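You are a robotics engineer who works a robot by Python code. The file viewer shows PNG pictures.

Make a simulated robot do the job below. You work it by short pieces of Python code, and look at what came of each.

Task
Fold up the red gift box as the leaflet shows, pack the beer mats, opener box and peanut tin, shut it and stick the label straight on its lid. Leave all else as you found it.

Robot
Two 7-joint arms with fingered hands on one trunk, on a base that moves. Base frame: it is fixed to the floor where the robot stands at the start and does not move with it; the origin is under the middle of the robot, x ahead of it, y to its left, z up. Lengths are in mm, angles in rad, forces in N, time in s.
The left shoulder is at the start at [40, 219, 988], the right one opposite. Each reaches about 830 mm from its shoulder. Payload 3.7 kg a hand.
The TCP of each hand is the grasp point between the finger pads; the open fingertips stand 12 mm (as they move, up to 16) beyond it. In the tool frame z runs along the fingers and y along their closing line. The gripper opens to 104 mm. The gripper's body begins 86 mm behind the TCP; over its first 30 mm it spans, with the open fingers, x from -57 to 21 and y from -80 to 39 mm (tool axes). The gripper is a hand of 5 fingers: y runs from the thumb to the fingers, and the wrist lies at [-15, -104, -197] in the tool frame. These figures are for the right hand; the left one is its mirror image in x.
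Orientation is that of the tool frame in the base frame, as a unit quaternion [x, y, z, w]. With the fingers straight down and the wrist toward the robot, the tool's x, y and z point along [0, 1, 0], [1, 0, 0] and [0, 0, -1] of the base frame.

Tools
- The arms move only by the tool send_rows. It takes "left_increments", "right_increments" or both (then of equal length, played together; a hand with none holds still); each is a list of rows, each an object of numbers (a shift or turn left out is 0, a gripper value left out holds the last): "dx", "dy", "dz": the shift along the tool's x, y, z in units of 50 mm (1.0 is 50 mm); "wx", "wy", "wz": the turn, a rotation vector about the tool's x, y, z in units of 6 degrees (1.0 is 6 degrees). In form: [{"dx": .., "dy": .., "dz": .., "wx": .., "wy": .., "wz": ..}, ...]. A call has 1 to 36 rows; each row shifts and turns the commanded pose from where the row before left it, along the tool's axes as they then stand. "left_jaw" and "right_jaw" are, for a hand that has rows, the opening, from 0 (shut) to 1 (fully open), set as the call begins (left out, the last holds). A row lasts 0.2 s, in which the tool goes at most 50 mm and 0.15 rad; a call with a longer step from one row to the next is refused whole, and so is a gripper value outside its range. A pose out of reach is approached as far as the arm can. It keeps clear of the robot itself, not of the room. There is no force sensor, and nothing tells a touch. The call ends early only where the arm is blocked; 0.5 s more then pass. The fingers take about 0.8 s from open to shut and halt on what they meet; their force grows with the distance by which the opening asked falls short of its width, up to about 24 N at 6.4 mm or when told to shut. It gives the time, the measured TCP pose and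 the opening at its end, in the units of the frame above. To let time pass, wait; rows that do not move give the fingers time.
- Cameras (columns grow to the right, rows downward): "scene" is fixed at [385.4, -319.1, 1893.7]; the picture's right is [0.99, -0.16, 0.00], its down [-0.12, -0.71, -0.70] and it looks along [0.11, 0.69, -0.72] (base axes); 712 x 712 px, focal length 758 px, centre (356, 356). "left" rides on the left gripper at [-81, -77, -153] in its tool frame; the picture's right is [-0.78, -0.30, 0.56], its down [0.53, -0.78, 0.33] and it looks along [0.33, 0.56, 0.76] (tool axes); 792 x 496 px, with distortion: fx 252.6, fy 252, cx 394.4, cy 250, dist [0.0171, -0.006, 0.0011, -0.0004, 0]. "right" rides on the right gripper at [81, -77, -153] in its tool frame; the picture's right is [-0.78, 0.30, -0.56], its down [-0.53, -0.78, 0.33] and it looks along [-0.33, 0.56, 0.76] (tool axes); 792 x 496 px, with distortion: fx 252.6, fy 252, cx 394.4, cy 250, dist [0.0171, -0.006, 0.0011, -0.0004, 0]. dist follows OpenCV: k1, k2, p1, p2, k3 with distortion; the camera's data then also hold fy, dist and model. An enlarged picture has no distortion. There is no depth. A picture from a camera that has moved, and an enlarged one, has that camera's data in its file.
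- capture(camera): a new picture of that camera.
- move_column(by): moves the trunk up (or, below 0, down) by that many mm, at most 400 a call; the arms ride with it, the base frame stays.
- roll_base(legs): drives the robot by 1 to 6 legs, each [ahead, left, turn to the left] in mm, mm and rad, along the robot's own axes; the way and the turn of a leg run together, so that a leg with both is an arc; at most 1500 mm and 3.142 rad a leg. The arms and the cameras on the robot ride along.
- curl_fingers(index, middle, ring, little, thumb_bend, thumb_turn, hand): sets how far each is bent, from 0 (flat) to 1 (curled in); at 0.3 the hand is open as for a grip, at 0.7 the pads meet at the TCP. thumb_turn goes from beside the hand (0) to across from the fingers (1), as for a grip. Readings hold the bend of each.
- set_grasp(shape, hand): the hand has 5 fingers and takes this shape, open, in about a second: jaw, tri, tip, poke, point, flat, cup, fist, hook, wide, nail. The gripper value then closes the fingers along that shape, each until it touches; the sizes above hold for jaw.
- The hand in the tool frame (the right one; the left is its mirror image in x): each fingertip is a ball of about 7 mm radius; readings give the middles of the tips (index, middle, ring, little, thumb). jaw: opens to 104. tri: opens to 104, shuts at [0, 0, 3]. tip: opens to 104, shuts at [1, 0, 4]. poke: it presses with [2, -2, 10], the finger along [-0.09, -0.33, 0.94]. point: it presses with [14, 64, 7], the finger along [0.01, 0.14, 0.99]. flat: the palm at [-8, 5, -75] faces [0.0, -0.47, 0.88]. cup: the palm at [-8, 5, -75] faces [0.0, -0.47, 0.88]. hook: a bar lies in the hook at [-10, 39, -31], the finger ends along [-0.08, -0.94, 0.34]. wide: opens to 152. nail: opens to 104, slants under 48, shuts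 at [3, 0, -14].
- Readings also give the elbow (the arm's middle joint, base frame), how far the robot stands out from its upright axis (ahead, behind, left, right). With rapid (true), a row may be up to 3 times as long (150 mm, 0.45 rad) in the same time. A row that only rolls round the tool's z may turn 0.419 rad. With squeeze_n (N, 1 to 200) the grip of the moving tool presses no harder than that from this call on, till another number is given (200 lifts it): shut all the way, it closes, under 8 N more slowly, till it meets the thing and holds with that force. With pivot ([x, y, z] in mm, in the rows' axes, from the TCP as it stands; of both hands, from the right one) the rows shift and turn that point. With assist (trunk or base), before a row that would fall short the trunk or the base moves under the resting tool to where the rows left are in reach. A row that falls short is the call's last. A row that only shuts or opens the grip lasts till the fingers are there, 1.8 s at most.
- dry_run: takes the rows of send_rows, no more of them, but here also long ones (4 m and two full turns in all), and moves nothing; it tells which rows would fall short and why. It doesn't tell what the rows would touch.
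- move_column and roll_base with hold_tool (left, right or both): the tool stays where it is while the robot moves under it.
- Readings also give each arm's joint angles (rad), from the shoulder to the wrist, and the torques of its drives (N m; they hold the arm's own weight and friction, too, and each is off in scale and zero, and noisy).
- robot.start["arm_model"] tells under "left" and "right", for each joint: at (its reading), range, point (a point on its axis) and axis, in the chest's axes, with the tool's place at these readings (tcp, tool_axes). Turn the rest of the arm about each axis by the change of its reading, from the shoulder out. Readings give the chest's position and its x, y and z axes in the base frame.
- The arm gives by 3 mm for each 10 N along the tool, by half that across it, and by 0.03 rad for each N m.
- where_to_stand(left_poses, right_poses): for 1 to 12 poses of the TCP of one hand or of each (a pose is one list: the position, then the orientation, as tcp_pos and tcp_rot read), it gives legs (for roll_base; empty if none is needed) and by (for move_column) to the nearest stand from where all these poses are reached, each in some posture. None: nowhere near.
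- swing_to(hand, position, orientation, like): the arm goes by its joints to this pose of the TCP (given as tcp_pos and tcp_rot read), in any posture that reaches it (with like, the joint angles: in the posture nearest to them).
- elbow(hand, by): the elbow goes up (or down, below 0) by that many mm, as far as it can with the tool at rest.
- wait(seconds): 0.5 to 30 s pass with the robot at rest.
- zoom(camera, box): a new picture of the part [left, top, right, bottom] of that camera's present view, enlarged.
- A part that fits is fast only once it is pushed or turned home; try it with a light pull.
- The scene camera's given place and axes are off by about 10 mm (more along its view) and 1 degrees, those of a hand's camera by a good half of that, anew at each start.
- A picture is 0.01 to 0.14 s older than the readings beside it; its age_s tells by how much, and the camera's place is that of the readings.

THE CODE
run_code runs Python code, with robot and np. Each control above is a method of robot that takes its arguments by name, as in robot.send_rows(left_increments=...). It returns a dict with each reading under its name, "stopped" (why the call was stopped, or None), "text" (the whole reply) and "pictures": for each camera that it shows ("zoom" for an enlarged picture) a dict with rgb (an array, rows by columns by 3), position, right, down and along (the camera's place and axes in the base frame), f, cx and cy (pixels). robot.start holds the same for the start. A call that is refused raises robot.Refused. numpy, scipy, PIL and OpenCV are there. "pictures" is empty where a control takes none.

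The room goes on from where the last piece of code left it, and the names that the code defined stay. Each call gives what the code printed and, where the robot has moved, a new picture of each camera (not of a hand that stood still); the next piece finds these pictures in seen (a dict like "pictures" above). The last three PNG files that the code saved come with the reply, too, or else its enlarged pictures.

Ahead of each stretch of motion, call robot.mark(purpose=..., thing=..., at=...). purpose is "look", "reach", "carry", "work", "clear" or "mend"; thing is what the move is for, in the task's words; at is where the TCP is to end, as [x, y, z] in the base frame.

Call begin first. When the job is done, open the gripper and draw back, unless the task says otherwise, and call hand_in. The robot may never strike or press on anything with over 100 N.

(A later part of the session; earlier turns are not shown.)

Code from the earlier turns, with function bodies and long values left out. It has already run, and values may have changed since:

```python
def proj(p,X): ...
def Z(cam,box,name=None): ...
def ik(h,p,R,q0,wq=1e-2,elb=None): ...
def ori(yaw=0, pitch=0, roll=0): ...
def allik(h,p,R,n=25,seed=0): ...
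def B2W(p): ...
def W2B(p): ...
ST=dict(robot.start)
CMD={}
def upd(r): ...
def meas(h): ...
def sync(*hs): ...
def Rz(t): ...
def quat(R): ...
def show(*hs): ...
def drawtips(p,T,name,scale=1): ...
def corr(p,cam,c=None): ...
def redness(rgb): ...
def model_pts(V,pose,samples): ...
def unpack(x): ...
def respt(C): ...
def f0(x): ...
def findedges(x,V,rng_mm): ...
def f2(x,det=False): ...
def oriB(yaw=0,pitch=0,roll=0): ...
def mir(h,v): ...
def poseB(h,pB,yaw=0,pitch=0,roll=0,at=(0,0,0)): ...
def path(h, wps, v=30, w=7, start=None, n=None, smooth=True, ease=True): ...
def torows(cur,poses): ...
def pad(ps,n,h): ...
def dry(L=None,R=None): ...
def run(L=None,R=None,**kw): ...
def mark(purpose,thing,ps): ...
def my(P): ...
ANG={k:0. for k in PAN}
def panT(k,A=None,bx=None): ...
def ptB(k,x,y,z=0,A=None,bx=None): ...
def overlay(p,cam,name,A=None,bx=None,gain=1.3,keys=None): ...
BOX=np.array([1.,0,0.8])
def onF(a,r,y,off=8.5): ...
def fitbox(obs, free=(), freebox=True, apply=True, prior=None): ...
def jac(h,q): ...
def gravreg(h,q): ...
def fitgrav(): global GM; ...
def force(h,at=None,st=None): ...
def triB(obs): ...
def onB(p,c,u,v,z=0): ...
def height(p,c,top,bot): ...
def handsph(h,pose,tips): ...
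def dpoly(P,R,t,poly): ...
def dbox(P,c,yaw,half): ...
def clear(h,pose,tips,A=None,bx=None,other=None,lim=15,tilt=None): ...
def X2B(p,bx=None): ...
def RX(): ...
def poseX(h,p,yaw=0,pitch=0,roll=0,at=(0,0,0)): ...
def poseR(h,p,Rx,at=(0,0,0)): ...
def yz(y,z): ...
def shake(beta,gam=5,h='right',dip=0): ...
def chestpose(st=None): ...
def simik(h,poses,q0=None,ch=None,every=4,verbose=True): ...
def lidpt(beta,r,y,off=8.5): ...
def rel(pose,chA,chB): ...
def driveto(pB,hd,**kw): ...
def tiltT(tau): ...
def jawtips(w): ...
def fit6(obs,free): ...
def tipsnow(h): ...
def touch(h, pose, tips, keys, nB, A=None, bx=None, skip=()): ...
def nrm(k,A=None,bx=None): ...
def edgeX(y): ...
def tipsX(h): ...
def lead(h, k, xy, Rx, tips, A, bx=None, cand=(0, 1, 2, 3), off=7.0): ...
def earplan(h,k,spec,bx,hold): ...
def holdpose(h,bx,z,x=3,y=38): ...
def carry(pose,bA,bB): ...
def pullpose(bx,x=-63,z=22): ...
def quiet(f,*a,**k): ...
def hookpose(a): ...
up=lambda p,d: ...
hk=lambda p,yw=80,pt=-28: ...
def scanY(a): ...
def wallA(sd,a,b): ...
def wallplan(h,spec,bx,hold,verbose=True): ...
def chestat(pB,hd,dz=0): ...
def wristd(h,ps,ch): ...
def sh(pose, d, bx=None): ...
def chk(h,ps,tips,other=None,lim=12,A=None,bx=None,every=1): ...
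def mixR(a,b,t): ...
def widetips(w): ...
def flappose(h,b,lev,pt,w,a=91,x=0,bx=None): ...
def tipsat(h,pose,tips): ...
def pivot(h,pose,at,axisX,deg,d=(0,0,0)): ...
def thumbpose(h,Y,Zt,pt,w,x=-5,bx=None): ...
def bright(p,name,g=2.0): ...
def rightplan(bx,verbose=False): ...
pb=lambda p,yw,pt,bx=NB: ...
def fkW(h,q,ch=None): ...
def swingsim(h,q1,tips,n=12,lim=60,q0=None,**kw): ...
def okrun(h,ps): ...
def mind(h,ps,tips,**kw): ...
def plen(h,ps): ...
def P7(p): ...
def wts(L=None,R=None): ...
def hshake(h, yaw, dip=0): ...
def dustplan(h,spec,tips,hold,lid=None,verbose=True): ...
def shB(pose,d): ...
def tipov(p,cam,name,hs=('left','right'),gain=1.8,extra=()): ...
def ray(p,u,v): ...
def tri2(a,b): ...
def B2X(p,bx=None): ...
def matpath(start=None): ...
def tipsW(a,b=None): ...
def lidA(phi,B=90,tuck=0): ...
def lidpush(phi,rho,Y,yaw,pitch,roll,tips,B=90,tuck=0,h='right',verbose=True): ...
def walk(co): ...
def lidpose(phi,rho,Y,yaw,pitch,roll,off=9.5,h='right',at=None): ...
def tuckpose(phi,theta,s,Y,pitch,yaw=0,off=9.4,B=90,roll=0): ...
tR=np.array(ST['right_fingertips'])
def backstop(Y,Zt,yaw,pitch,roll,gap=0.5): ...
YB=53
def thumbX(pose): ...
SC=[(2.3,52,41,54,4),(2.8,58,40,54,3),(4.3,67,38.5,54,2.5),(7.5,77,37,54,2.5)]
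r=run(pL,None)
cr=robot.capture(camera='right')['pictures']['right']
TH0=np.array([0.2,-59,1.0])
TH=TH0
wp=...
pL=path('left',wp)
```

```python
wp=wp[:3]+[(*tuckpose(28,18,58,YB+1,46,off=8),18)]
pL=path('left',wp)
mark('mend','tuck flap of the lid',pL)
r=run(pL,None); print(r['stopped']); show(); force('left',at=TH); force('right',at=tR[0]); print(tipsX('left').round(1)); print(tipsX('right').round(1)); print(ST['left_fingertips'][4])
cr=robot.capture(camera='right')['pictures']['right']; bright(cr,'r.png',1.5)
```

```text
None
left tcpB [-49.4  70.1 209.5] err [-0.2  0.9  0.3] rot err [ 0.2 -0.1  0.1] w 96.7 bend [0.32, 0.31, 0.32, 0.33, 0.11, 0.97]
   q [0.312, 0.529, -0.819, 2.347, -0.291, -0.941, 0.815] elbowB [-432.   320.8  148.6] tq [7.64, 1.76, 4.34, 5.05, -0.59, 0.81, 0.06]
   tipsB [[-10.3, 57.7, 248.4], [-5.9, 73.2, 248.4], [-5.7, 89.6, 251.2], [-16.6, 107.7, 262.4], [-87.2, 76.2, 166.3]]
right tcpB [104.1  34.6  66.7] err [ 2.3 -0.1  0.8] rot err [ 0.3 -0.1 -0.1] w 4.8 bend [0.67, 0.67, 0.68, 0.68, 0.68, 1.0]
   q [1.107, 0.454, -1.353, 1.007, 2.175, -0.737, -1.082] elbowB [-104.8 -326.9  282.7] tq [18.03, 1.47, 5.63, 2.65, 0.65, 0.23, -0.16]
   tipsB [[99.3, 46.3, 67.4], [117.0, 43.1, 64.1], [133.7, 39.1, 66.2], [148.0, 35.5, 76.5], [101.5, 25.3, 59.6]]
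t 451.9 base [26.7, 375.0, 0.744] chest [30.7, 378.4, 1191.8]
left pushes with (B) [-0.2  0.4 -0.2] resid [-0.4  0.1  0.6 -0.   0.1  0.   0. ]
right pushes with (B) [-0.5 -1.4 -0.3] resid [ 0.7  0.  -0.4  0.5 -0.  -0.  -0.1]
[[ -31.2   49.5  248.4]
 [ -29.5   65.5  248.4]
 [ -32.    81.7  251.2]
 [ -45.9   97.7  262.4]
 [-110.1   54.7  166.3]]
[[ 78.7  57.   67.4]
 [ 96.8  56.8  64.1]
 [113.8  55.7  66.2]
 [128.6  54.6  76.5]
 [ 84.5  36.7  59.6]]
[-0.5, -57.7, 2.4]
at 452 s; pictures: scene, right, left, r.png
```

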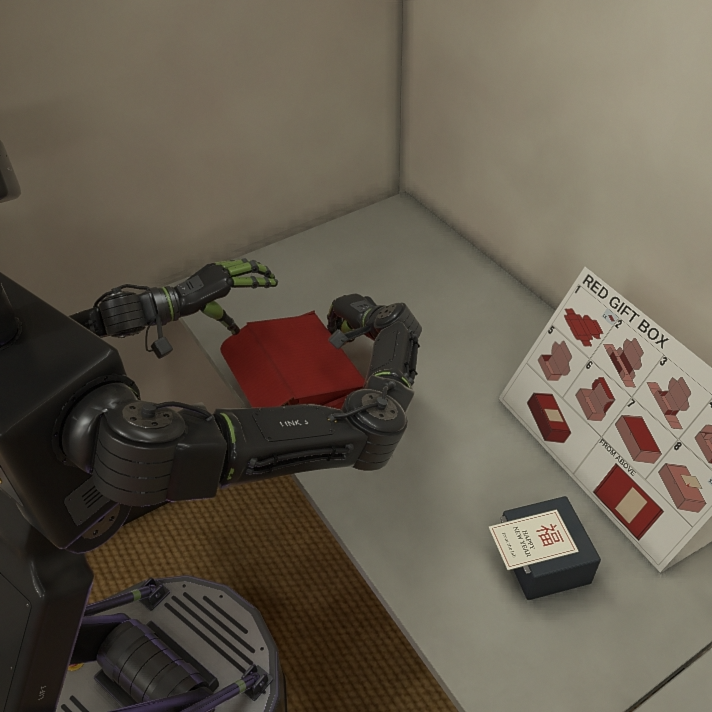

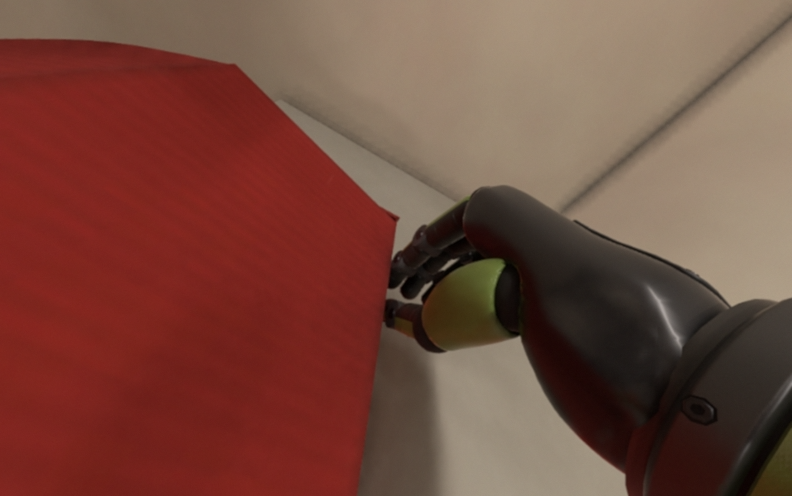

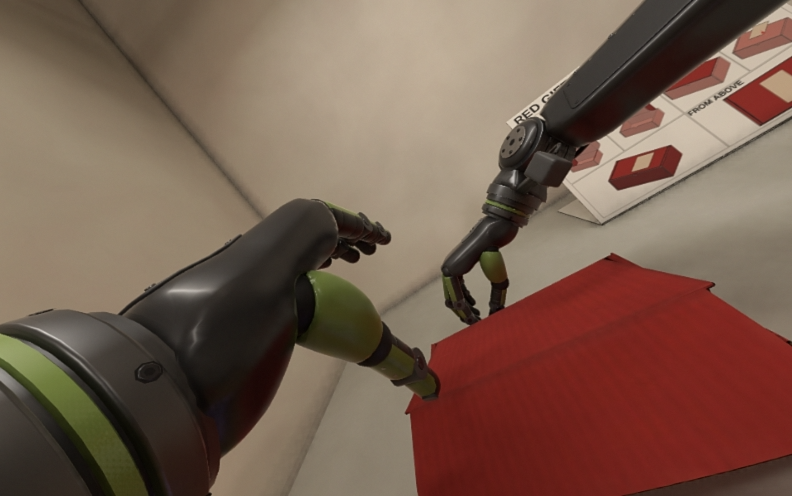

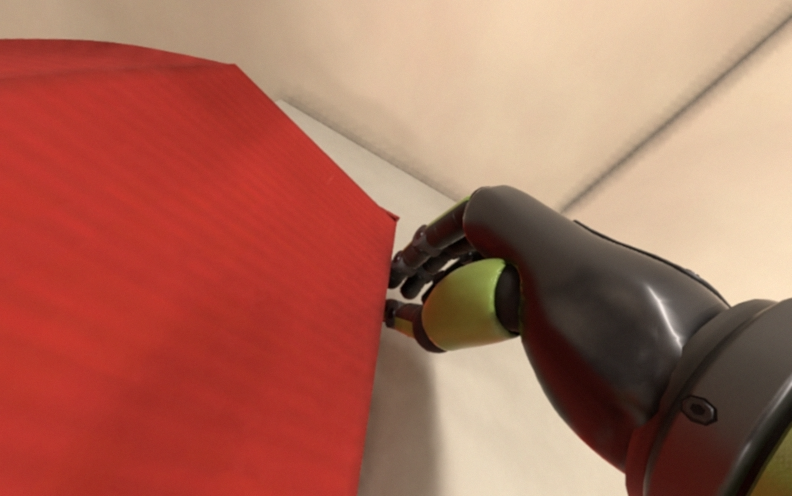

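```python
pl_,pr_=seen['left'],seen['right']
zs=Z('scene',[205,290,375,420],'z3.png'); bright(zs,'z3.png',1.7)
ANG.update(lid=72,tuck=25)
oR=[(pr_,'right','sL',(77.7,198,-1.4),(399,217)),(pr_,'right','lid',(302.5,109,-1.4),(235,64))]
oL=[(pl_,'left','sR',(77.7,-198,-1.4),(613,254)),(pl_,'left','lid',(302.5,-109,-1.4),(715,284)),(pl_,'left','lid',(302.5,109,-1.4),(405,412)),(pl_,'left','tuck',(303,-104,-1.4),(708,291))]
fitbox(oR+oL,free=['lid'],apply=False); fitbox(oR+oL,free=['lid'],freebox=False,apply=True)
for t_ in (15,20,25,30):
    A=dict(ANG); A['tuck']=t_
    print(t_,[proj(corr(pl_,'left'),B2W(ptB('tuck',373,y_,-1.4,A))).round(0).tolist() for y_ in (-10,-30,-50)], B2X(ptB('tuck',373,50,0,A)).round(1))
overlay(pl_,'left','o1.png',keys=['sR','pR','lid','tuck'],gain=1.6)
```

```text
box [ 8.6  7.5 -9.8] {'lid': np.float64(73.6)} res [ 0.8 -0.9  0.3 -1.   0.8 -1.2 -0.1  0.7  1.1  0.9 -1.  -0.3]
box [12.   3.6 -9.8] {'lid': np.float64(74.3)} res [ 4.   2.6  1.8  3.   1.8 -4.2  0.9 -1.3  5.1 -2.3  0.1 -2.3]
15 [[[607.0, 461.0]], [[659.0, 448.0]], [[716.0, 433.0]]] [-138.4   50.   119.4]
20 [[[614.0, 471.0]], [[665.0, 458.0]], [[722.0, 443.0]]] [-138.2   50.   113.2]
25 [[[620.0, 479.0]], [[671.0, 466.0]], [[727.0, 452.0]]] [-137.5   50.   107.1]
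30 [[[625.0, 485.0]], [[675.0, 473.0]], [[731.0, 460.0]]] [-136.2   50.   101.1]
at 452 s; pictures: z3.png, o1.png
```

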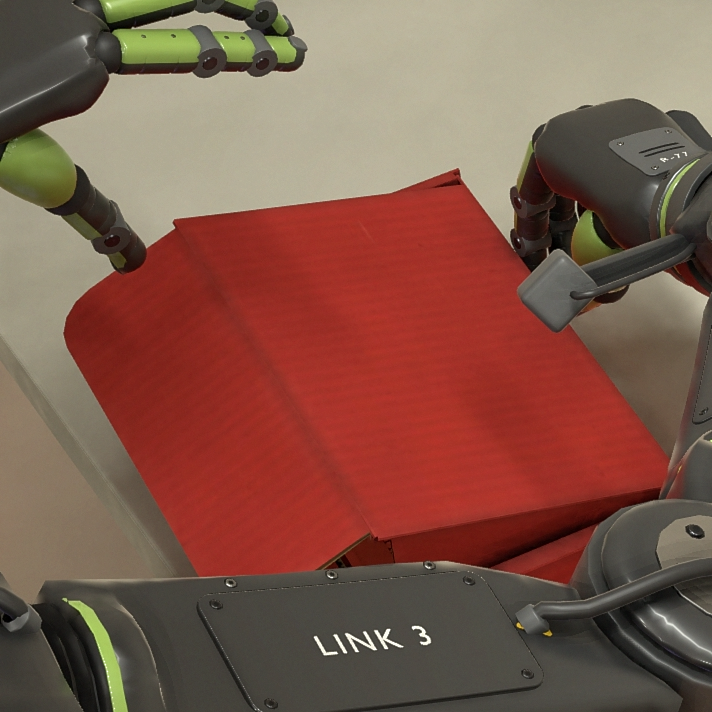

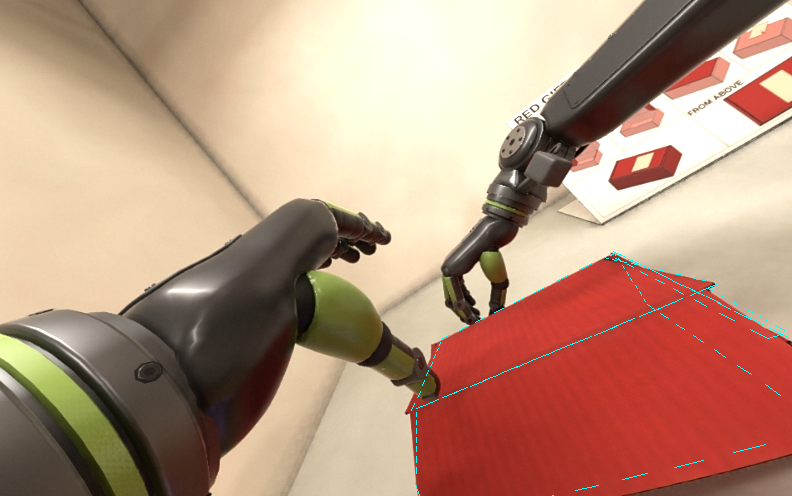

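```python
oS=[(zs,'scene','sL',(77.7,198,-1.4),(458,170)),(zs,'scene','lid',(302.5,109,-1.4),(174,220)),(zs,'scene','lid',(302.5,-109,-1.4),(377,540)),(zs,'scene','tuck',(373,82,-1.4),(64,337))]
fitbox(oS,free=['lid','tuck'],apply=False,prior=0.01)
fitbox(oR+oL,free=['lid'],apply=True)
# tuck tip edge: intersect the plane seen by the left camera with the plane seen by the scene camera
def plane(p,cam,a,b):
    o,d1=ray(corr(p,cam),*a); o,d2=ray(corr(p,cam),*b); n=np.cross(d1,d2); return o,n/np.linalg.norm(n)
zl=Z('left',[600,330,792,496],'z1.png'); bright(zl,'z1.png',1.8)
zr=Z('right',[0,20,260,110],'z2.png'); bright(zr,'z2.png',1.8)
for t_ in (20,25,30,35):
    A=dict(ANG); A['tuck']=t_
    print(t_,[proj(corr(zl,'left'),B2W(ptB('tuck',373,y_,-1.4,A))).round(0).tolist() for y_ in (-20,-50)],[proj(corr(pr_,'right'),B2W(ptB('tuck',x_,y_,-1.4,A))).round(0).tolist() for x_,y_ in ((351,104),(373,82),(373,40))], B2X(ptB('tuck',373,50,0,A)).round(1))
```

```text
box [ 5.9  5.1 -9.9] {'lid': np.float64(73.2), 'tuck': np.float64(32.9)} res [ 0.4 -0.   1.  -0.3  0.1 -0.6 -1.4  0.9]
box [ 8.6  7.5 -9.8] {'lid': np.float64(73.6)} res [ 0.8 -0.9  0.3 -1.   0.8 -1.2 -0.1  0.7  1.1  0.9 -1.  -0.3]
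20 [[[288.0, 412.0]], [[538.0, 353.0]]] [[[141.0, 13.0]], [[54.0, -18.0]], [[-55.0, -27.0]]] [-137.8   50.   115.6]
25 [[[306.0, 436.0]], [[554.0, 380.0]]] [[[142.0, 22.0]], [[57.0, -2.0]], [[-51.0, -10.0]]] [-137.1   50.   109.4]
30 [[[321.0, 456.0]], [[566.0, 403.0]]] [[[144.0, 31.0]], [[62.0, 13.0]], [[-46.0, 8.0]]] [-136.    50.   103.4]
35 [[[332.0, 470.0]], [[573.0, 419.0]]] [[[146.0, 40.0]], [[67.0, 28.0]], [[-39.0, 25.0]]] [-134.2   50.    97.5]
at 452 s; pictures: z1.png, z2.png
```

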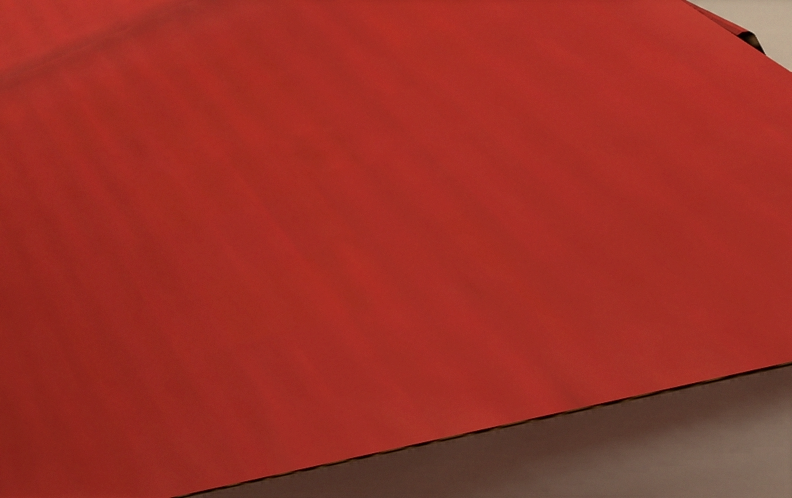

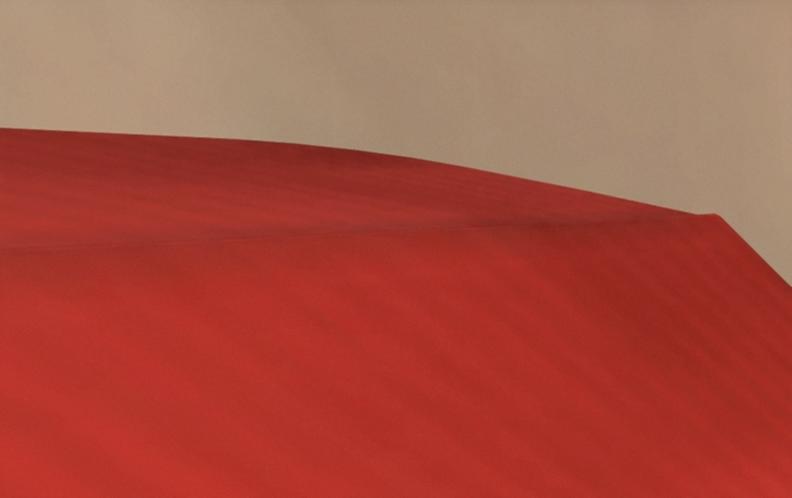

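```python
ANG.update(tuck=35); sync('left')
tL=np.array(ST['left_fingertips'])*[-1,1,1]; TH=tL[4].copy()
def twolink(x,z):
    dx,dz=76-x,z-77.9; r=np.hypot(dx,dz); L1,L2=149.5,70.5
    th_=180-np.degrees(np.arccos((L1**2+L2**2-r*r)/(2*L1*L2))); ph=np.degrees(np.arctan2(dz,dx)+np.arccos((L1**2+r*r-L2**2)/(2*L1*r)))
    return ph,th_
def thp(x,z,pitch,Y=54): return poseX('left',[x,Y,z],0,pitch,0,at=TH)
for x in (-134,-120,-105,-90,-78,-69):
    f_,t_=twolink(x,97); print(x,round(f_,1),round(t_,1),clear('left',thp(x-9,88,28),tL,lidA(f_,90,t_),other=('right',meas('right'),tR),lim=20))
pL=path('left',[thp(-140,150,40),thp(-158,112,31),(*thp(-154,88.5,28),12)],v=22)
print(len(pL),okrun('left',pL)[0],wristd('left',pL,chestpose()).round(0)); chk('left',pL,tL,lim=14); simik('left',pL,every=3)
```

```text
-134 16.4 35.6 lid/tip1:19 tuck/thumb:2
-120 23.1 57.1 lid/tip0:9 tuck/thumb:2
-105 27.9 74.0 lid/tip0:6 tuck/thumb:2 dL/tip3:20
-90 31.5 88.4 F/thumb:16 lid/tip0:7 tuck/thumb:2 dL/f3:18
-78 33.7 98.8 F/thumb:5 lid/palm:6 tuck/thumb:2 dL/f3:13
-69 35.1 106.3 F/thumb:1 lid/palm:3 tuck/thumb:2 dL/f3:10
7 True [264. 254. 255. 262. 270. 279. 284.]
   left 5 tuck/thumb:13
   left 6 tuck/thumb:12
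   0 [0.29, 0.56, -0.82, 2.38, -0.27, -0.97, 0.82] e0.0 elb [-439.  327.  150.] wr [-267.  124.  273.]
   3 [0.26, 0.61, -0.85, 2.39, -0.15, -1.07, 0.79] e0.0 elb [-453.  339.  155.] wr [-278.  127.  260.]
   6 [0.27, 0.6, -0.87, 2.31, -0.12, -1.06, 0.78] e0.0 elb [-449.  335.  153.] wr [-264.  125.  243.]
at 452 s; pictures: scene
```

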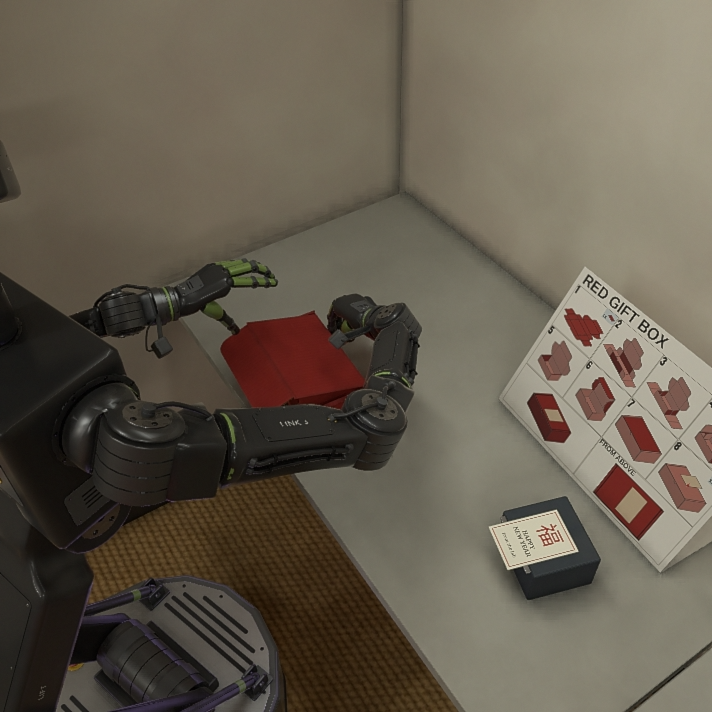

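```python
for pitch in (28,34,40,46):
    print('pitch',pitch)
    for x in (-120,-100,-80,-69):
        f_,t_=twolink(x,95); print('  ',x,round(f_,1),round(t_,1),clear('left',thp(x-4,88,pitch),np.vstack([tL[:4],TH+[0,-4,-2]]),lidA(f_,90,t_),other=('right',meas('right'),tR),lim=22))
```

```text
pitch 28
   -120 22.5 57.3 lid/tip0:12 tuck/thumb:2
   -100 28.6 79.2 lid/tip0:9 tuck/thumb:2
   -80 32.7 97.3 F/thumb:6 lid/palm:8 tuck/thumb:2 dL/f3:15
   -69 34.3 106.5 F/thumb:1 lid/palm:5 tuck/thumb:1 dL/palm:11
pitch 34
   -120 22.5 57.3 lid/tip0:19 tuck/thumb:2
   -100 28.6 79.2 lid/tip0:15 tuck/thumb:2
   -80 32.7 97.3 F/thumb:6 lid/palm:13 tuck/thumb:2 dL/f3:19
   -69 34.3 106.5 F/thumb:0 lid/palm:7 tuck/thumb:2 dL/f3:15
pitch 40
   -120 22.5 57.3 tuck/thumb:2
   -100 28.6 79.2 lid/tip0:20 tuck/thumb:2
   -80 32.7 97.3 F/thumb:6 lid/f0:18 tuck/thumb:2
   -69 34.3 106.5 F/thumb:-0 lid/palm:12 tuck/thumb:2 dL/f3:19
pitch 46
   -120 22.5 57.3 tuck/thumb:2
   -100 28.6 79.2 tuck/thumb:2
   -80 32.7 97.3 F/thumb:5 tuck/thumb:2
   -69 34.3 106.5 F/thumb:-1 lid/f0:17 tuck/thumb:2
at 452 s; pictures: none, as the robot has not moved
```

```python
pL=path('left',[thp(-140,146,41),thp(-156,112,33),(*thp(-151,89,30),12)],v=22)
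print(len(pL),okrun('left',pL)[0]); chk('left',pL,tL,lim=12)
mark('reach','edge of the tuck flap',pL)
r=run(pL,None); print(r['stopped']); show('left'); print(tipsX('left').round(1))
zl=Z('left',[340,290,560,450],'z1.png'); bright(zl,'z1.png',1.8)
cr=robot.capture(camera='right')['pictures']['right']; bright(cr,'r.png',1.5)
```

```text
7 True
   left 5 tuck/thumb:11
   left 6 tuck/thumb:9
None
left tcpB [-83.8  76.4 119.8] err [-0.9 -2.2 -0.1] rot err [-0.2 -0.4  0.1] w 96.7 bend [0.32, 0.31, 0.32, 0.33, 0.11, 0.97]
   q [0.251, 0.592, -0.871, 2.307, -0.175, -1.023, 0.799] elbowB [-455.2  332.5  150.9] tq [6.52, 2.12, 4.76, 5.48, -0.71, 0.92, 0.12]
   tipsB [[-35.8, 62.7, 146.4], [-31.5, 78.2, 145.9], [-30.4, 94.5, 149.1], [-37.9, 112.1, 163.5], [-131.7, 84.0, 88.5]]
t 454.5 base [26.7, 375.0, 0.744] chest [30.6, 378.3, 1191.9]
[[ -53.2   46.9  146.4]
 [ -51.5   62.9  145.9]
 [ -53.3   79.1  149.1]
 [ -63.7   95.2  163.5]
 [-151.3   51.5   88.5]]
at 455 s; pictures: scene, left, z1.png, r.png
```

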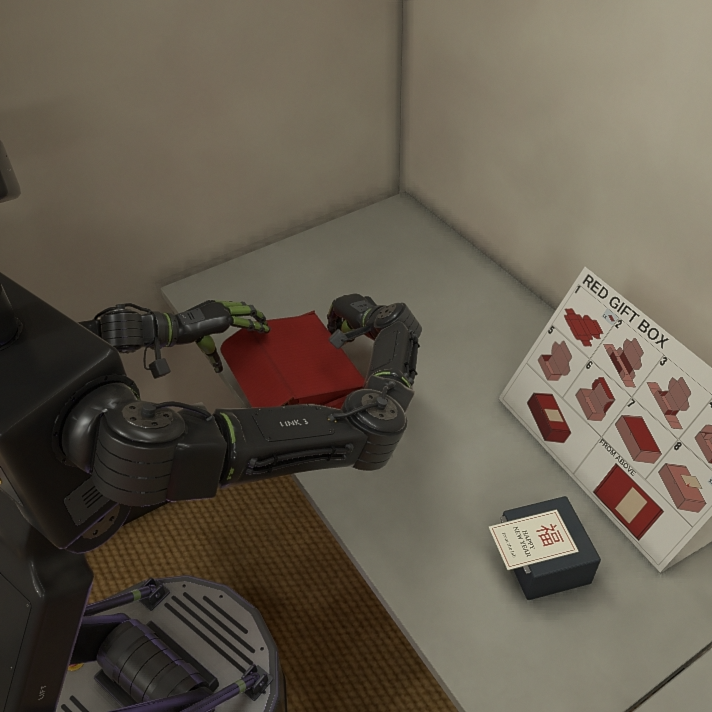

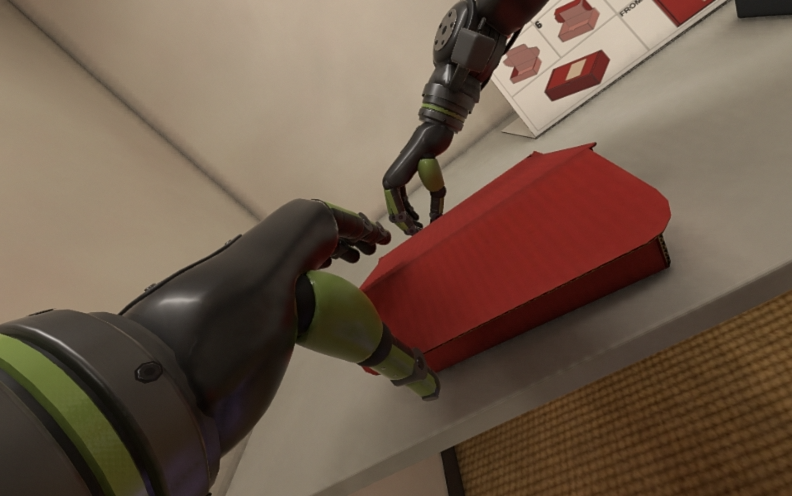

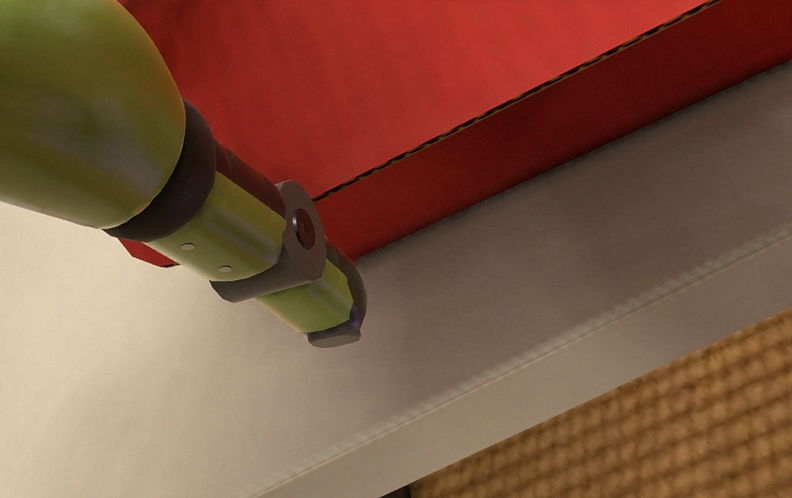

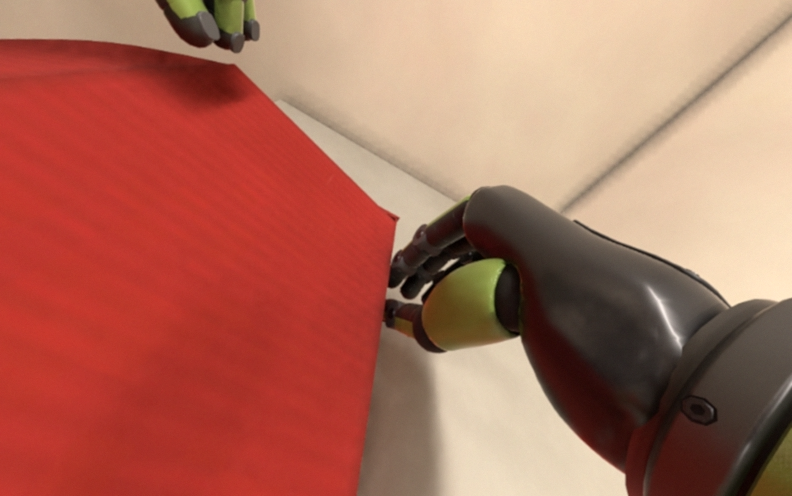

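```python
p2_=seen['left']
overlay(p2_,'left','o1.png',keys=['sR','pR','lid','tuck','F'],gain=1.6)
def linefrom(pl1,pl2,Y=52):
    (o1,n1),(o2,n2)=pl1,pl2
    ey_=RX()@np.array([0,1.,0]); c0=B2W(X2B([0,Y,0]))
    P=np.linalg.solve(np.array([n1,n2,ey_]),np.array([n1@o1,n2@o2,ey_@c0])); return B2X(W2B(P)).round(1)
A1=plane(zl,'left',(318,198),(715,1)); A2=plane(pl_,'left',(640,491),(790,453)); A3=plane(pr_,'right',(0,38.5),(60,40.3)); A4=plane(zs,'scene',(68,345),(190,570))
print(linefrom(A1,A2),linefrom(A1,A3),linefrom(A1,A4),linefrom(A2,A3),linefrom(A3,A4))
for t_ in (28,32,36):
    A=dict(ANG); A['tuck']=t_
    print(t_,[proj(corr(zl,'left'),B2W(ptB('tuck',373,y_,-1.4,A))).round(0).tolist() for y_ in (50,0,-30)])
```

```text
[-132.   52.   95.] [-131.9   52.    94.9] [-135.5   52.    98.8] [-131.9   52.    94.9] [-134.4   52.    93.6]
28 [[[280.0, 188.0]], [[506.0, 73.0]], [[668.0, -9.0]]]
32 [[[294.0, 196.0]], [[517.0, 84.0]], [[677.0, 4.0]]]
36 [[[308.0, 203.0]], [[528.0, 94.0]], [[685.0, 16.0]]]
at 455 s; pictures: o1.png
```

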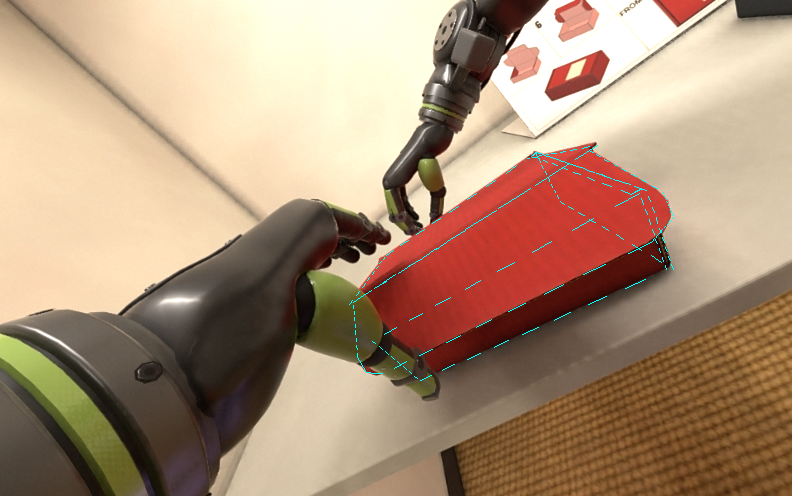

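```python
pL=path('left',[(*thp(-145,85.5,30,55),5),(*thp(-137,85.5,30,55),4),(*thp(-120,87.5,34,55),5),(*thp(-103,90,37,55),5)])
print(len(pL),okrun('left',pL)[0])
mark('work','tuck flap of the lid',pL)
r=run(pL,None); print(r['stopped']); show(); force('left',at=TH); force('right',at=tR[0]); print(tipsX('left').round(1)); print(tipsX('right').round(1)); print(ST['left_fingertips'][4])
zl=Z('left',[340,290,560,450],'z1.png'); bright(zl,'z1.png',1.8)
cr=robot.capture(camera='right')['pictures']['right']; bright(cr,'r.png',1.5)
```

```text
11 True
None
left tcpB [-40.   71.  125.9] err [-0.6 -1.1 -0.7] rot err [ 0.1  0.2 -0.2] w 98.6 bend [0.32, 0.31, 0.32, 0.33, 0.06, 0.97]
   q [0.283, 0.52, -0.853, 2.176, -0.243, -0.88, 0.812] elbowB [-440.6  317.5  143. ] tq [8.43, 0.85, 5.51, 4.99, -0.86, 1.21, 0.14]
   tipsB [[4.7, 57.6, 157.8], [9.2, 73.0, 157.5], [9.9, 89.3, 160.6], [1.0, 107.2, 173.8], [-94.5, 81.6, 88.2]]
right tcpB [106.3  34.5  67.2] err [ 4.5 -0.1  1.3] rot err [ 0.4 -0.2 -0.4] w 5.8 bend [0.68, 0.67, 0.68, 0.68, 0.68, 1.0]
   q [1.107, 0.452, -1.351, 1.002, 2.175, -0.737, -1.084] elbowB [-104.8 -326.9  282.7] tq [16.9, -0.07, 5.08, 4.92, 0.98, -0.39, 0.07]
   tipsB [[101.6, 46.3, 67.9], [119.3, 43.0, 64.6], [135.9, 38.9, 66.7], [150.3, 35.2, 77.1], [103.7, 25.3, 60.1]]
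t 457.2 base [26.8, 375.0, 0.744] chest [30.8, 378.4, 1191.9]
left pushes with (B) [ 5.  -0.9 -1.3] resid [-1.  -0.   1.  -0.1  0.1  0.   0.1]
right pushes with (B) [-4.2  0.1  0.1] resid [ 0.4  0.6 -0.5  1.1 -0.1  0.1 -0. ]
[[ -12.4   48.7  157.8]
 [ -10.6   64.7  157.5]
 [ -12.6   80.9  160.6]
 [ -24.4   97.   173.8]
 [-114.2   55.5   88.2]]
[[ 85.   54.1  67.9]
 [103.   53.9  64.6]
 [120.1  52.7  66.7]
 [134.9  51.4  77.1]
 [ 90.7  33.8  60.1]]
[0.9, -67.0, -3.0]
at 457 s; pictures: scene, left, z1.png, r.png
```

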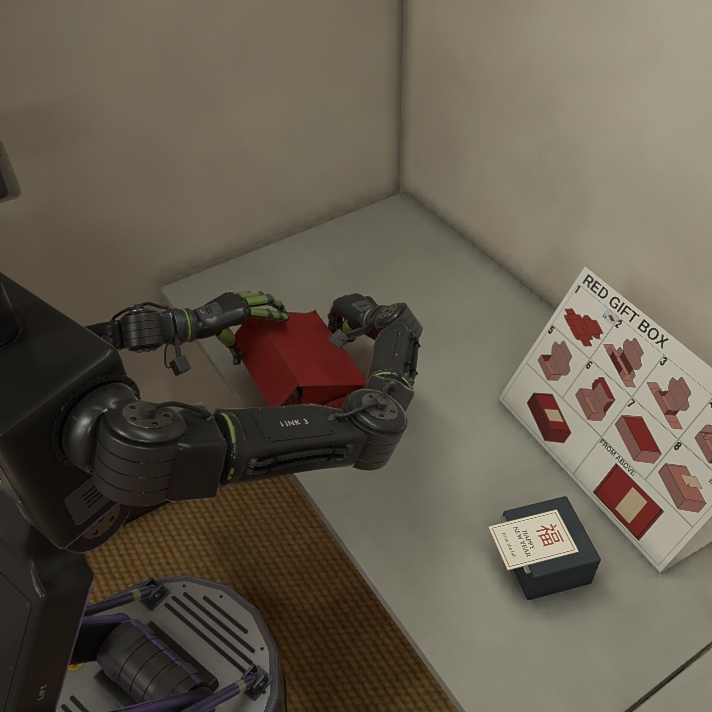

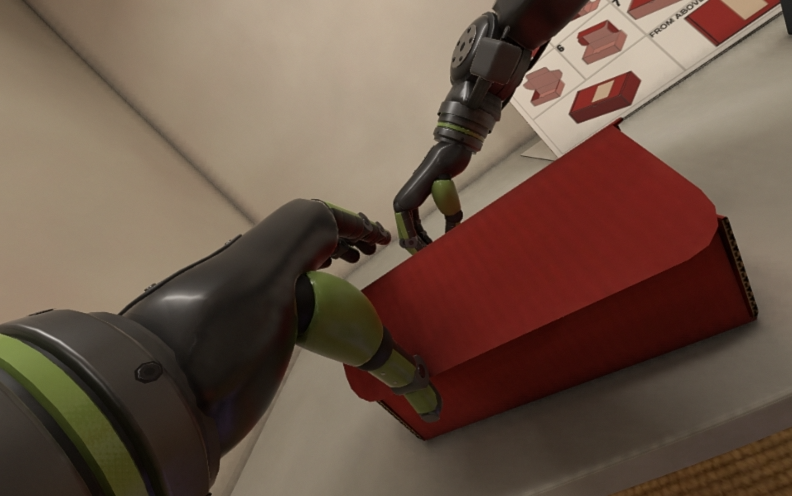

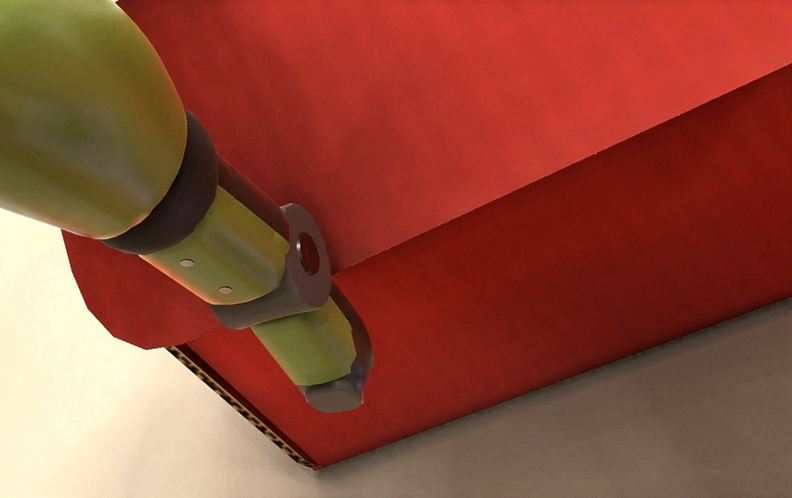

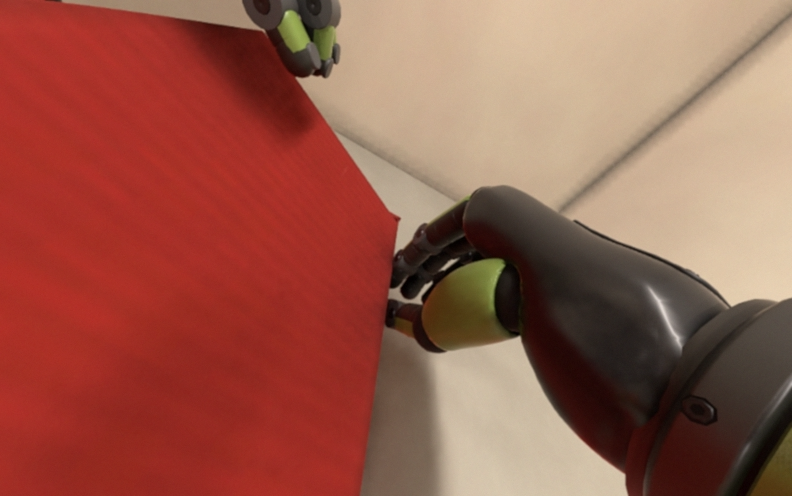

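```python
p=seen['left']
ANG.update(lid=63,tuck=70)
oL=[(p,'left','sR',(-77.7,-198,-1.4),(727,216)),(p,'left','sR',(-77.7,-119.5,-1.4),(759,318)),(p,'left','sL',(-77.7,119.5,-1.4),(425,440)),(p,'left','lid',(302.5,-109,-1.4),(621,118)),(zl,'left','tuck',(373,82,-1.4),(178,345)),(zl,'left','tuck',(351,104,-1.4),(70,262)),(p,'left','tuck',(373,-82,-1.4),(703,250)),(cr,'right','sL',(77.7,198,-1.4),(399,217)),(cr,'right','lid',(302.5,109,-1.4),(266,30))]
fitbox(oL,free=['lid','tuck'],apply=True)
overlay(p,'left','o1.png',keys=['sR','pR','lid','tuck','F'],gain=1.6)
print('tip',B2X(ptB('tuck',373,55,0)).round(1),'thumb',tipsX('left')[4].round(1),'cmd',thumbX(CMD['left']).round(1), 'A',tipsX('right')[0].round(1))
```

```text
box [13.6  4.  -9.2] {'lid': np.float64(63.1), 'tuck': np.float64(63.2)} res [-0.1 -0.8  1.  -0.7  0.9  2.5  0.  -0.7 -0.8 -0.1 -0.5  1.4 -2.  -0.1  3.1  1.8 -1.4  0.7]
tip [-114.2   55.   103.7] thumb [-119.1   59.2   88.2] cmd [-107.9   58.6   90. ] A [80.  55.8 67.9]
at 457 s; pictures: o1.png
```

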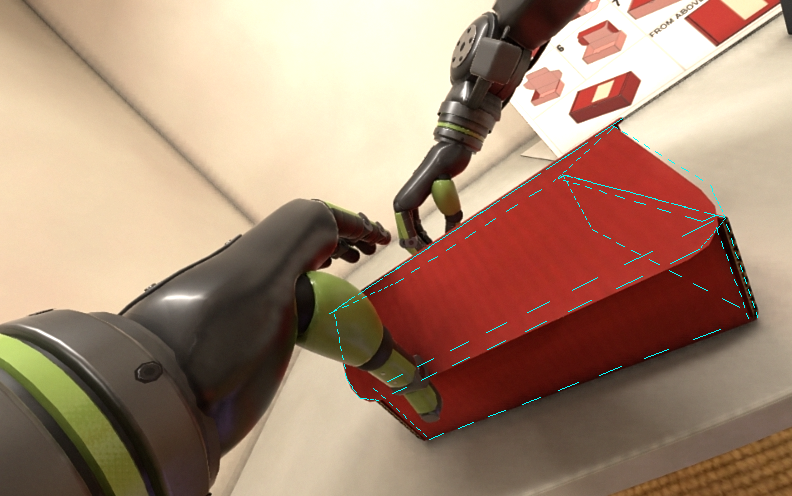

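```python
tLl=np.array(ST['left_fingertips'])*[-1,1,1]
for pitch in (37,41,45):
    print('pitch',pitch)
    for x in (-100,-84,-69):
        f_,t_=twolink(x,103); print('  ',x,round(f_,1),round(t_,1),clear('left',thp(x+5.5,90,pitch,57),tLl,lidA(f_,90,t_),other=('right',meas('right'),tR),lim=22))
```

```text
pitch 37
   -100 31.0 78.3 F/thumb:22 lid/tip0:20 tuck/thumb:-1
   -84 34.7 93.0 F/thumb:8 lid/palm:13 tuck/thumb:-1 dL/f3:19
   -69 37.3 105.6 F/thumb:1 lid/palm:4 tuck/thumb:-1 dL/f3:12
pitch 41
   -100 31.0 78.3 F/thumb:21 tuck/thumb:-0
   -84 34.7 93.0 F/thumb:7 lid/f0:16 tuck/thumb:-0
   -69 37.3 105.6 F/thumb:1 lid/palm:7 tuck/thumb:-0 dL/f3:15
pitch 45
   -100 31.0 78.3 F/thumb:21 tuck/thumb:1
   -84 34.7 93.0 F/thumb:6 lid/f0:19 tuck/thumb:1
   -69 37.3 105.6 F/thumb:0 lid/f0:11 tuck/thumb:1 dL/f3:18
at 457 s; pictures: none, as the robot has not moved
```

```python
pL=path('left',[(*thp(-88,90,39,58),5),(*thp(-66,90.5,42,58),4.5)])
print(len(pL),okrun('left',pL)[0])
mark('work','tuck flap of the lid',pL)
r=run(pL,None); print(r['stopped']); show(); force('left',at=TH); force('right',at=tR[0]); print(tipsX('left').round(1)); print(tipsX('right').round(1)); print(ST['left_fingertips'][4])
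zl=Z('left',[330,270,560,460],'z1.png'); bright(zl,'z1.png',1.8)
zl2=Z('left',[600,100,792,340],'z2.png'); bright(zl2,'z2.png',1.8)
cr=robot.capture(camera='right')['pictures']['right']; bright(cr,'r.png',1.5)
```

```text
10 True
None
left tcpB [ -2.4  63.6 131.2] err [-1.  -2.2  0.3] rot err [-0.1  0.1 -0.2] w 98.6 bend [0.32, 0.31, 0.32, 0.33, 0.1, 0.97]
   q [0.302, 0.435, -0.829, 2.047, -0.333, -0.759, 0.84] elbowB [-423.9  294.3  132.3] tq [9.41, -0.74, 4.97, 5.46, -0.8, 1.08, 0.1]
   tipsB [[39.4, 51.1, 167.1], [43.8, 66.6, 166.9], [44.1, 83.0, 169.8], [33.9, 101.0, 181.9], [-52.6, 73.3, 87.9]]
right tcpB [105.8  34.6  67.5] err [4.  0.  1.6] rot err [ 0.4 -0.2 -0.4] w 4.9 bend [0.67, 0.67, 0.68, 0.68, 0.68, 1.0]
   q [1.107, 0.454, -1.351, 1.005, 2.175, -0.737, -1.084] elbowB [-104.8 -326.9  282.7] tq [16.75, -0.01, 5.25, 4.24, 0.97, -0.27, -0.17]
   tipsB [[101.1, 46.4, 68.2], [118.8, 43.2, 64.9], [135.4, 39.1, 67.0], [149.8, 35.3, 77.4], [103.2, 25.4, 60.4]]
t 459.7 base [26.7, 375.0, 0.744] chest [30.8, 378.2, 1191.9]
left pushes with (B) [ 4.6 -0.9 -0.8] resid [-0.8 -0.7  0.7 -0.   0.  -0.   0. ]
right pushes with (B) [-3.1  0.3 -0.7] resid [ 0.4  0.3 -0.2  0.9  0.  -0.  -0.2]
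[[ 17.9  50.6 167.1]
 [ 19.7  66.6 166.9]
 [ 17.4  82.8 169.8]
 [  4.5  99.  181.9]
 [-76.5  57.8  87.9]]
[[ 79.5  55.8  68.2]
 [ 97.6  55.5  64.9]
 [114.6  54.1  67. ]
 [129.4  52.7  77.4]
 [ 85.   35.5  60.4]]
[1.5, -67.0, -1.9]
at 460 s; pictures: scene, left, z1.png, z2.png, r.png
```

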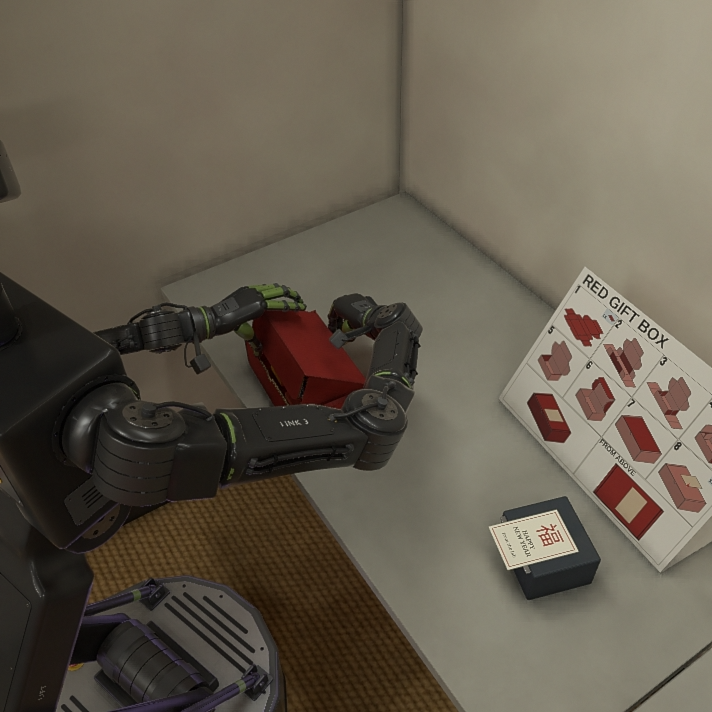

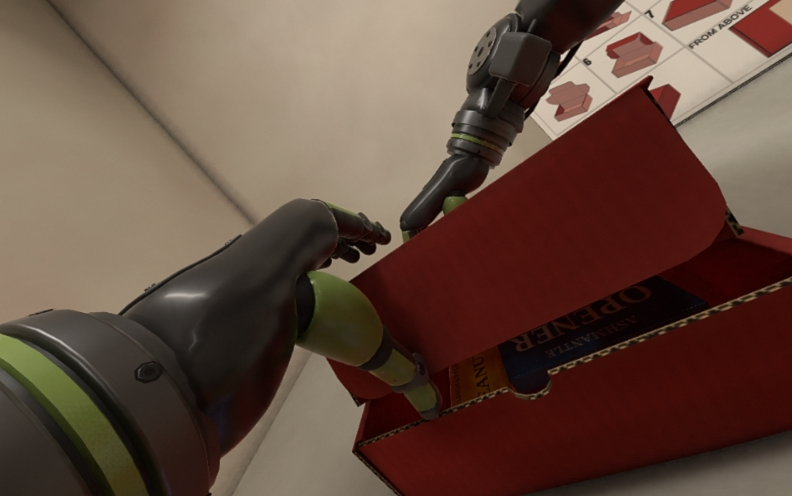

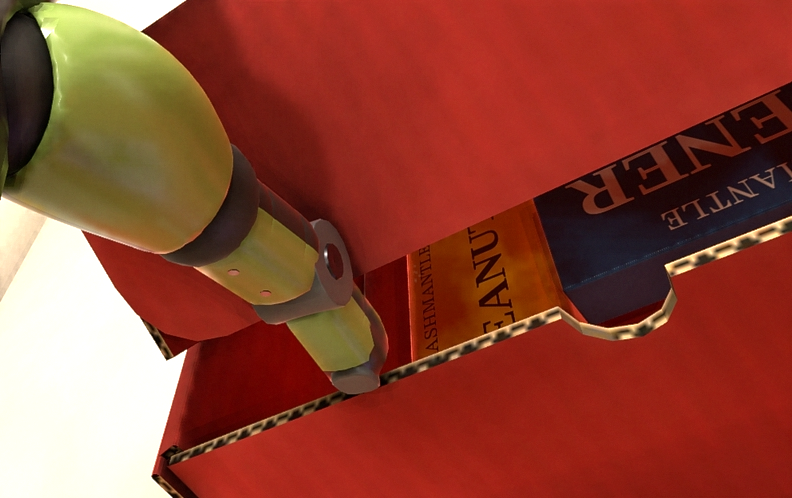

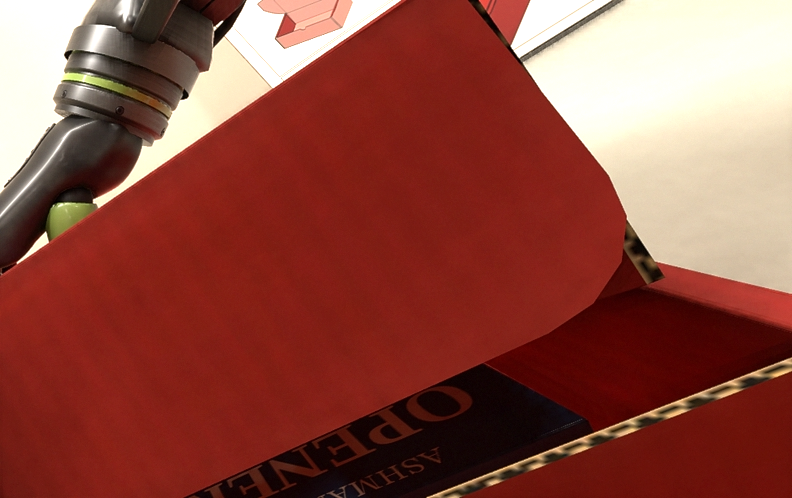

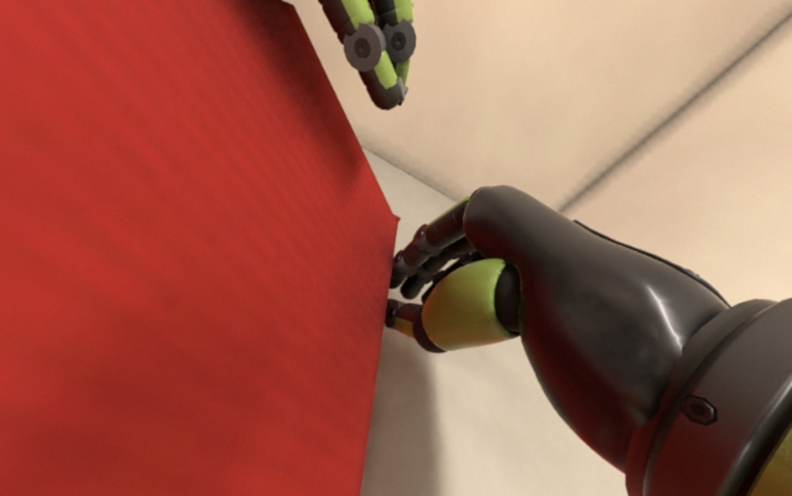

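```python
p=seen['left']
ANG.update(lid=53,tuck=104)
oL=[(zl,'left','sL',(-77.7,198,-1.4),(152,477)),(zl,'left','F',(-153,116.5,0),(170,461)),(zl,'left','F',(-153,0,0),(613,292)),(p,'left','lid',(302.5,-109,-1.4),(652,76)),(zl2,'left','tuck',(373,-82,-1.4),(548,332)),(zl2,'left','tuck',(351,-104,-1.4),(610,175)),(p,'left','lid',(302.5,109,-1.4),(0,0)),(cr,'right','sL',(77.7,198,-1.4),(399,217)),(cr,'right','lid',(302.5,109,-1.4),(293,4)),(zl,'left','dL',(272,176.2,0),(167,357)),(zl2,'left','dR',(272,-176.2,0),(655,281))]
oL.pop(6)
fitbox(oL,free=['lid','tuck'],apply=True)
overlay(p,'left','o1.png',keys=['sR','pR','lid','tuck','F','dR','dL'],gain=1.8)
print('tip',B2X(ptB('tuck',373,55,0)).round(1),'thumb',tipsX('left')[4].round(1),'cmd',thumbX(CMD['left']).round(1), 'A',tipsX('right')[0].round(1))
o_,n_=plane(zl,'left',(366,272),(790,82)); 
for z_ in (98,101,104,107):
    c0=B2W(X2B([0,55,z_])); ex_=RX()@np.array([1.,0,0]); print(z_, round(float((o_-c0)@n_/(ex_@n_)),1))
print(ST['left_bend'],ST['left_fingertips'])
```

```text
box [12.3  5.5 -9.3] {'lid': np.float64(54.1), 'tuck': np.float64(107.6)} res [ 0.4  0.4  0.6  2.2  1.1  1.2 -2.2  0.9  0.3  0.6 -0.4  0.3  2.3  1.   0.7  0.2  1.5  0.6  1.4 -1. ]
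tip [-67.2  55.   98.7] thumb [-75.   56.4  87.9] cmd [-64.5  56.7  90.5] A [81.  54.7 68.2]
98 -65.5
101 -68.9
104 -72.4
107 -75.9
[0.32, 0.31, 0.32, 0.33, 0.1, 0.97] [[-5.5, 56.2, 2.2], [10.5, 57.4, 3.5], [26.7, 57.6, -0.2], [42.8, 56.0, -17.9], [1.5, -67.0, -1.9]]
at 460 s; pictures: o1.png
```

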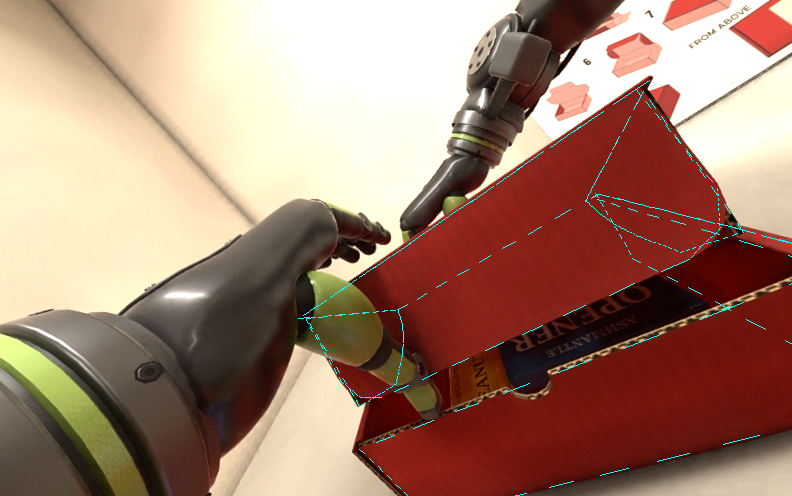

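```python
robot.mark(purpose='work',thing='lid of the gift box',at=[float(x) for x in CMD['left'][0]])
r=upd(robot.curl_fingers(index=0.53,middle=0.53,ring=0.53,hand='left')); print(r['text'][:300]); show('left'); force('left',at=TH); print(tipsX('left').round(1)); print(ST['left_fingertips'])
```

```text
time: 461.0
left_tcp_pos: [386.2, 721.4, 914.3]
left_tcp_rot: [0.54, 0.761, 0.293, 0.209]
left_width: 80.5
left_shape: fingers
left_bend: [0.43, 0.52, 0.52, 0.33, 0.37, 0.98]
left_fingertips: [[-5.4, 40.8, 6.1], [11.8, 30.4, 3.7], [29.0, 29.7, 0.5], [42.8, 56.0, -17.9], [-0.5, -55.9, 2.0]]
left_join
left tcpB [ -1.4  64.2 132.2] err [-0.  -1.6  1.3] rot err [-0.1 -0.2 -0.1] w 80.5 bend [0.43, 0.52, 0.52, 0.33, 0.37, 0.98]
   q [0.302, 0.435, -0.827, 2.047, -0.337, -0.756, 0.841] elbowB [-423.9  294.3  132.3] tq [9.06, 0.35, 4.74, 5.29, -0.64, 0.87, 0.13]
   tipsB [[31.6, 53.3, 155.1], [25.2, 71.8, 149.9], [25.3, 89.2, 151.7], [34.6, 101.7, 183.0], [-41.1, 70.1, 93.2]]
t 461.0 base [26.7, 375.0, 0.744] chest [30.9, 378.2, 1191.9]
left pushes with (B) [ 2.8 -0.3 -1.2] resid [-0.5 -0.   0.7 -0.1  0.1 -0.   0.1]
[[ 11.3  50.3 155.1]
 [  2.   67.5 149.9]
 [ -0.7  84.7 151.7]
 [  6.5  98.6 183. ]
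 [-63.1  55.1  93.2]]
[[-5.4, 40.8, 6.1], [11.8, 30.4, 3.7], [29.0, 29.7, 0.5], [42.8, 56.0, -17.9], [-0.5, -55.9, 2.0]]
at 461 s; pictures: scene, left
```

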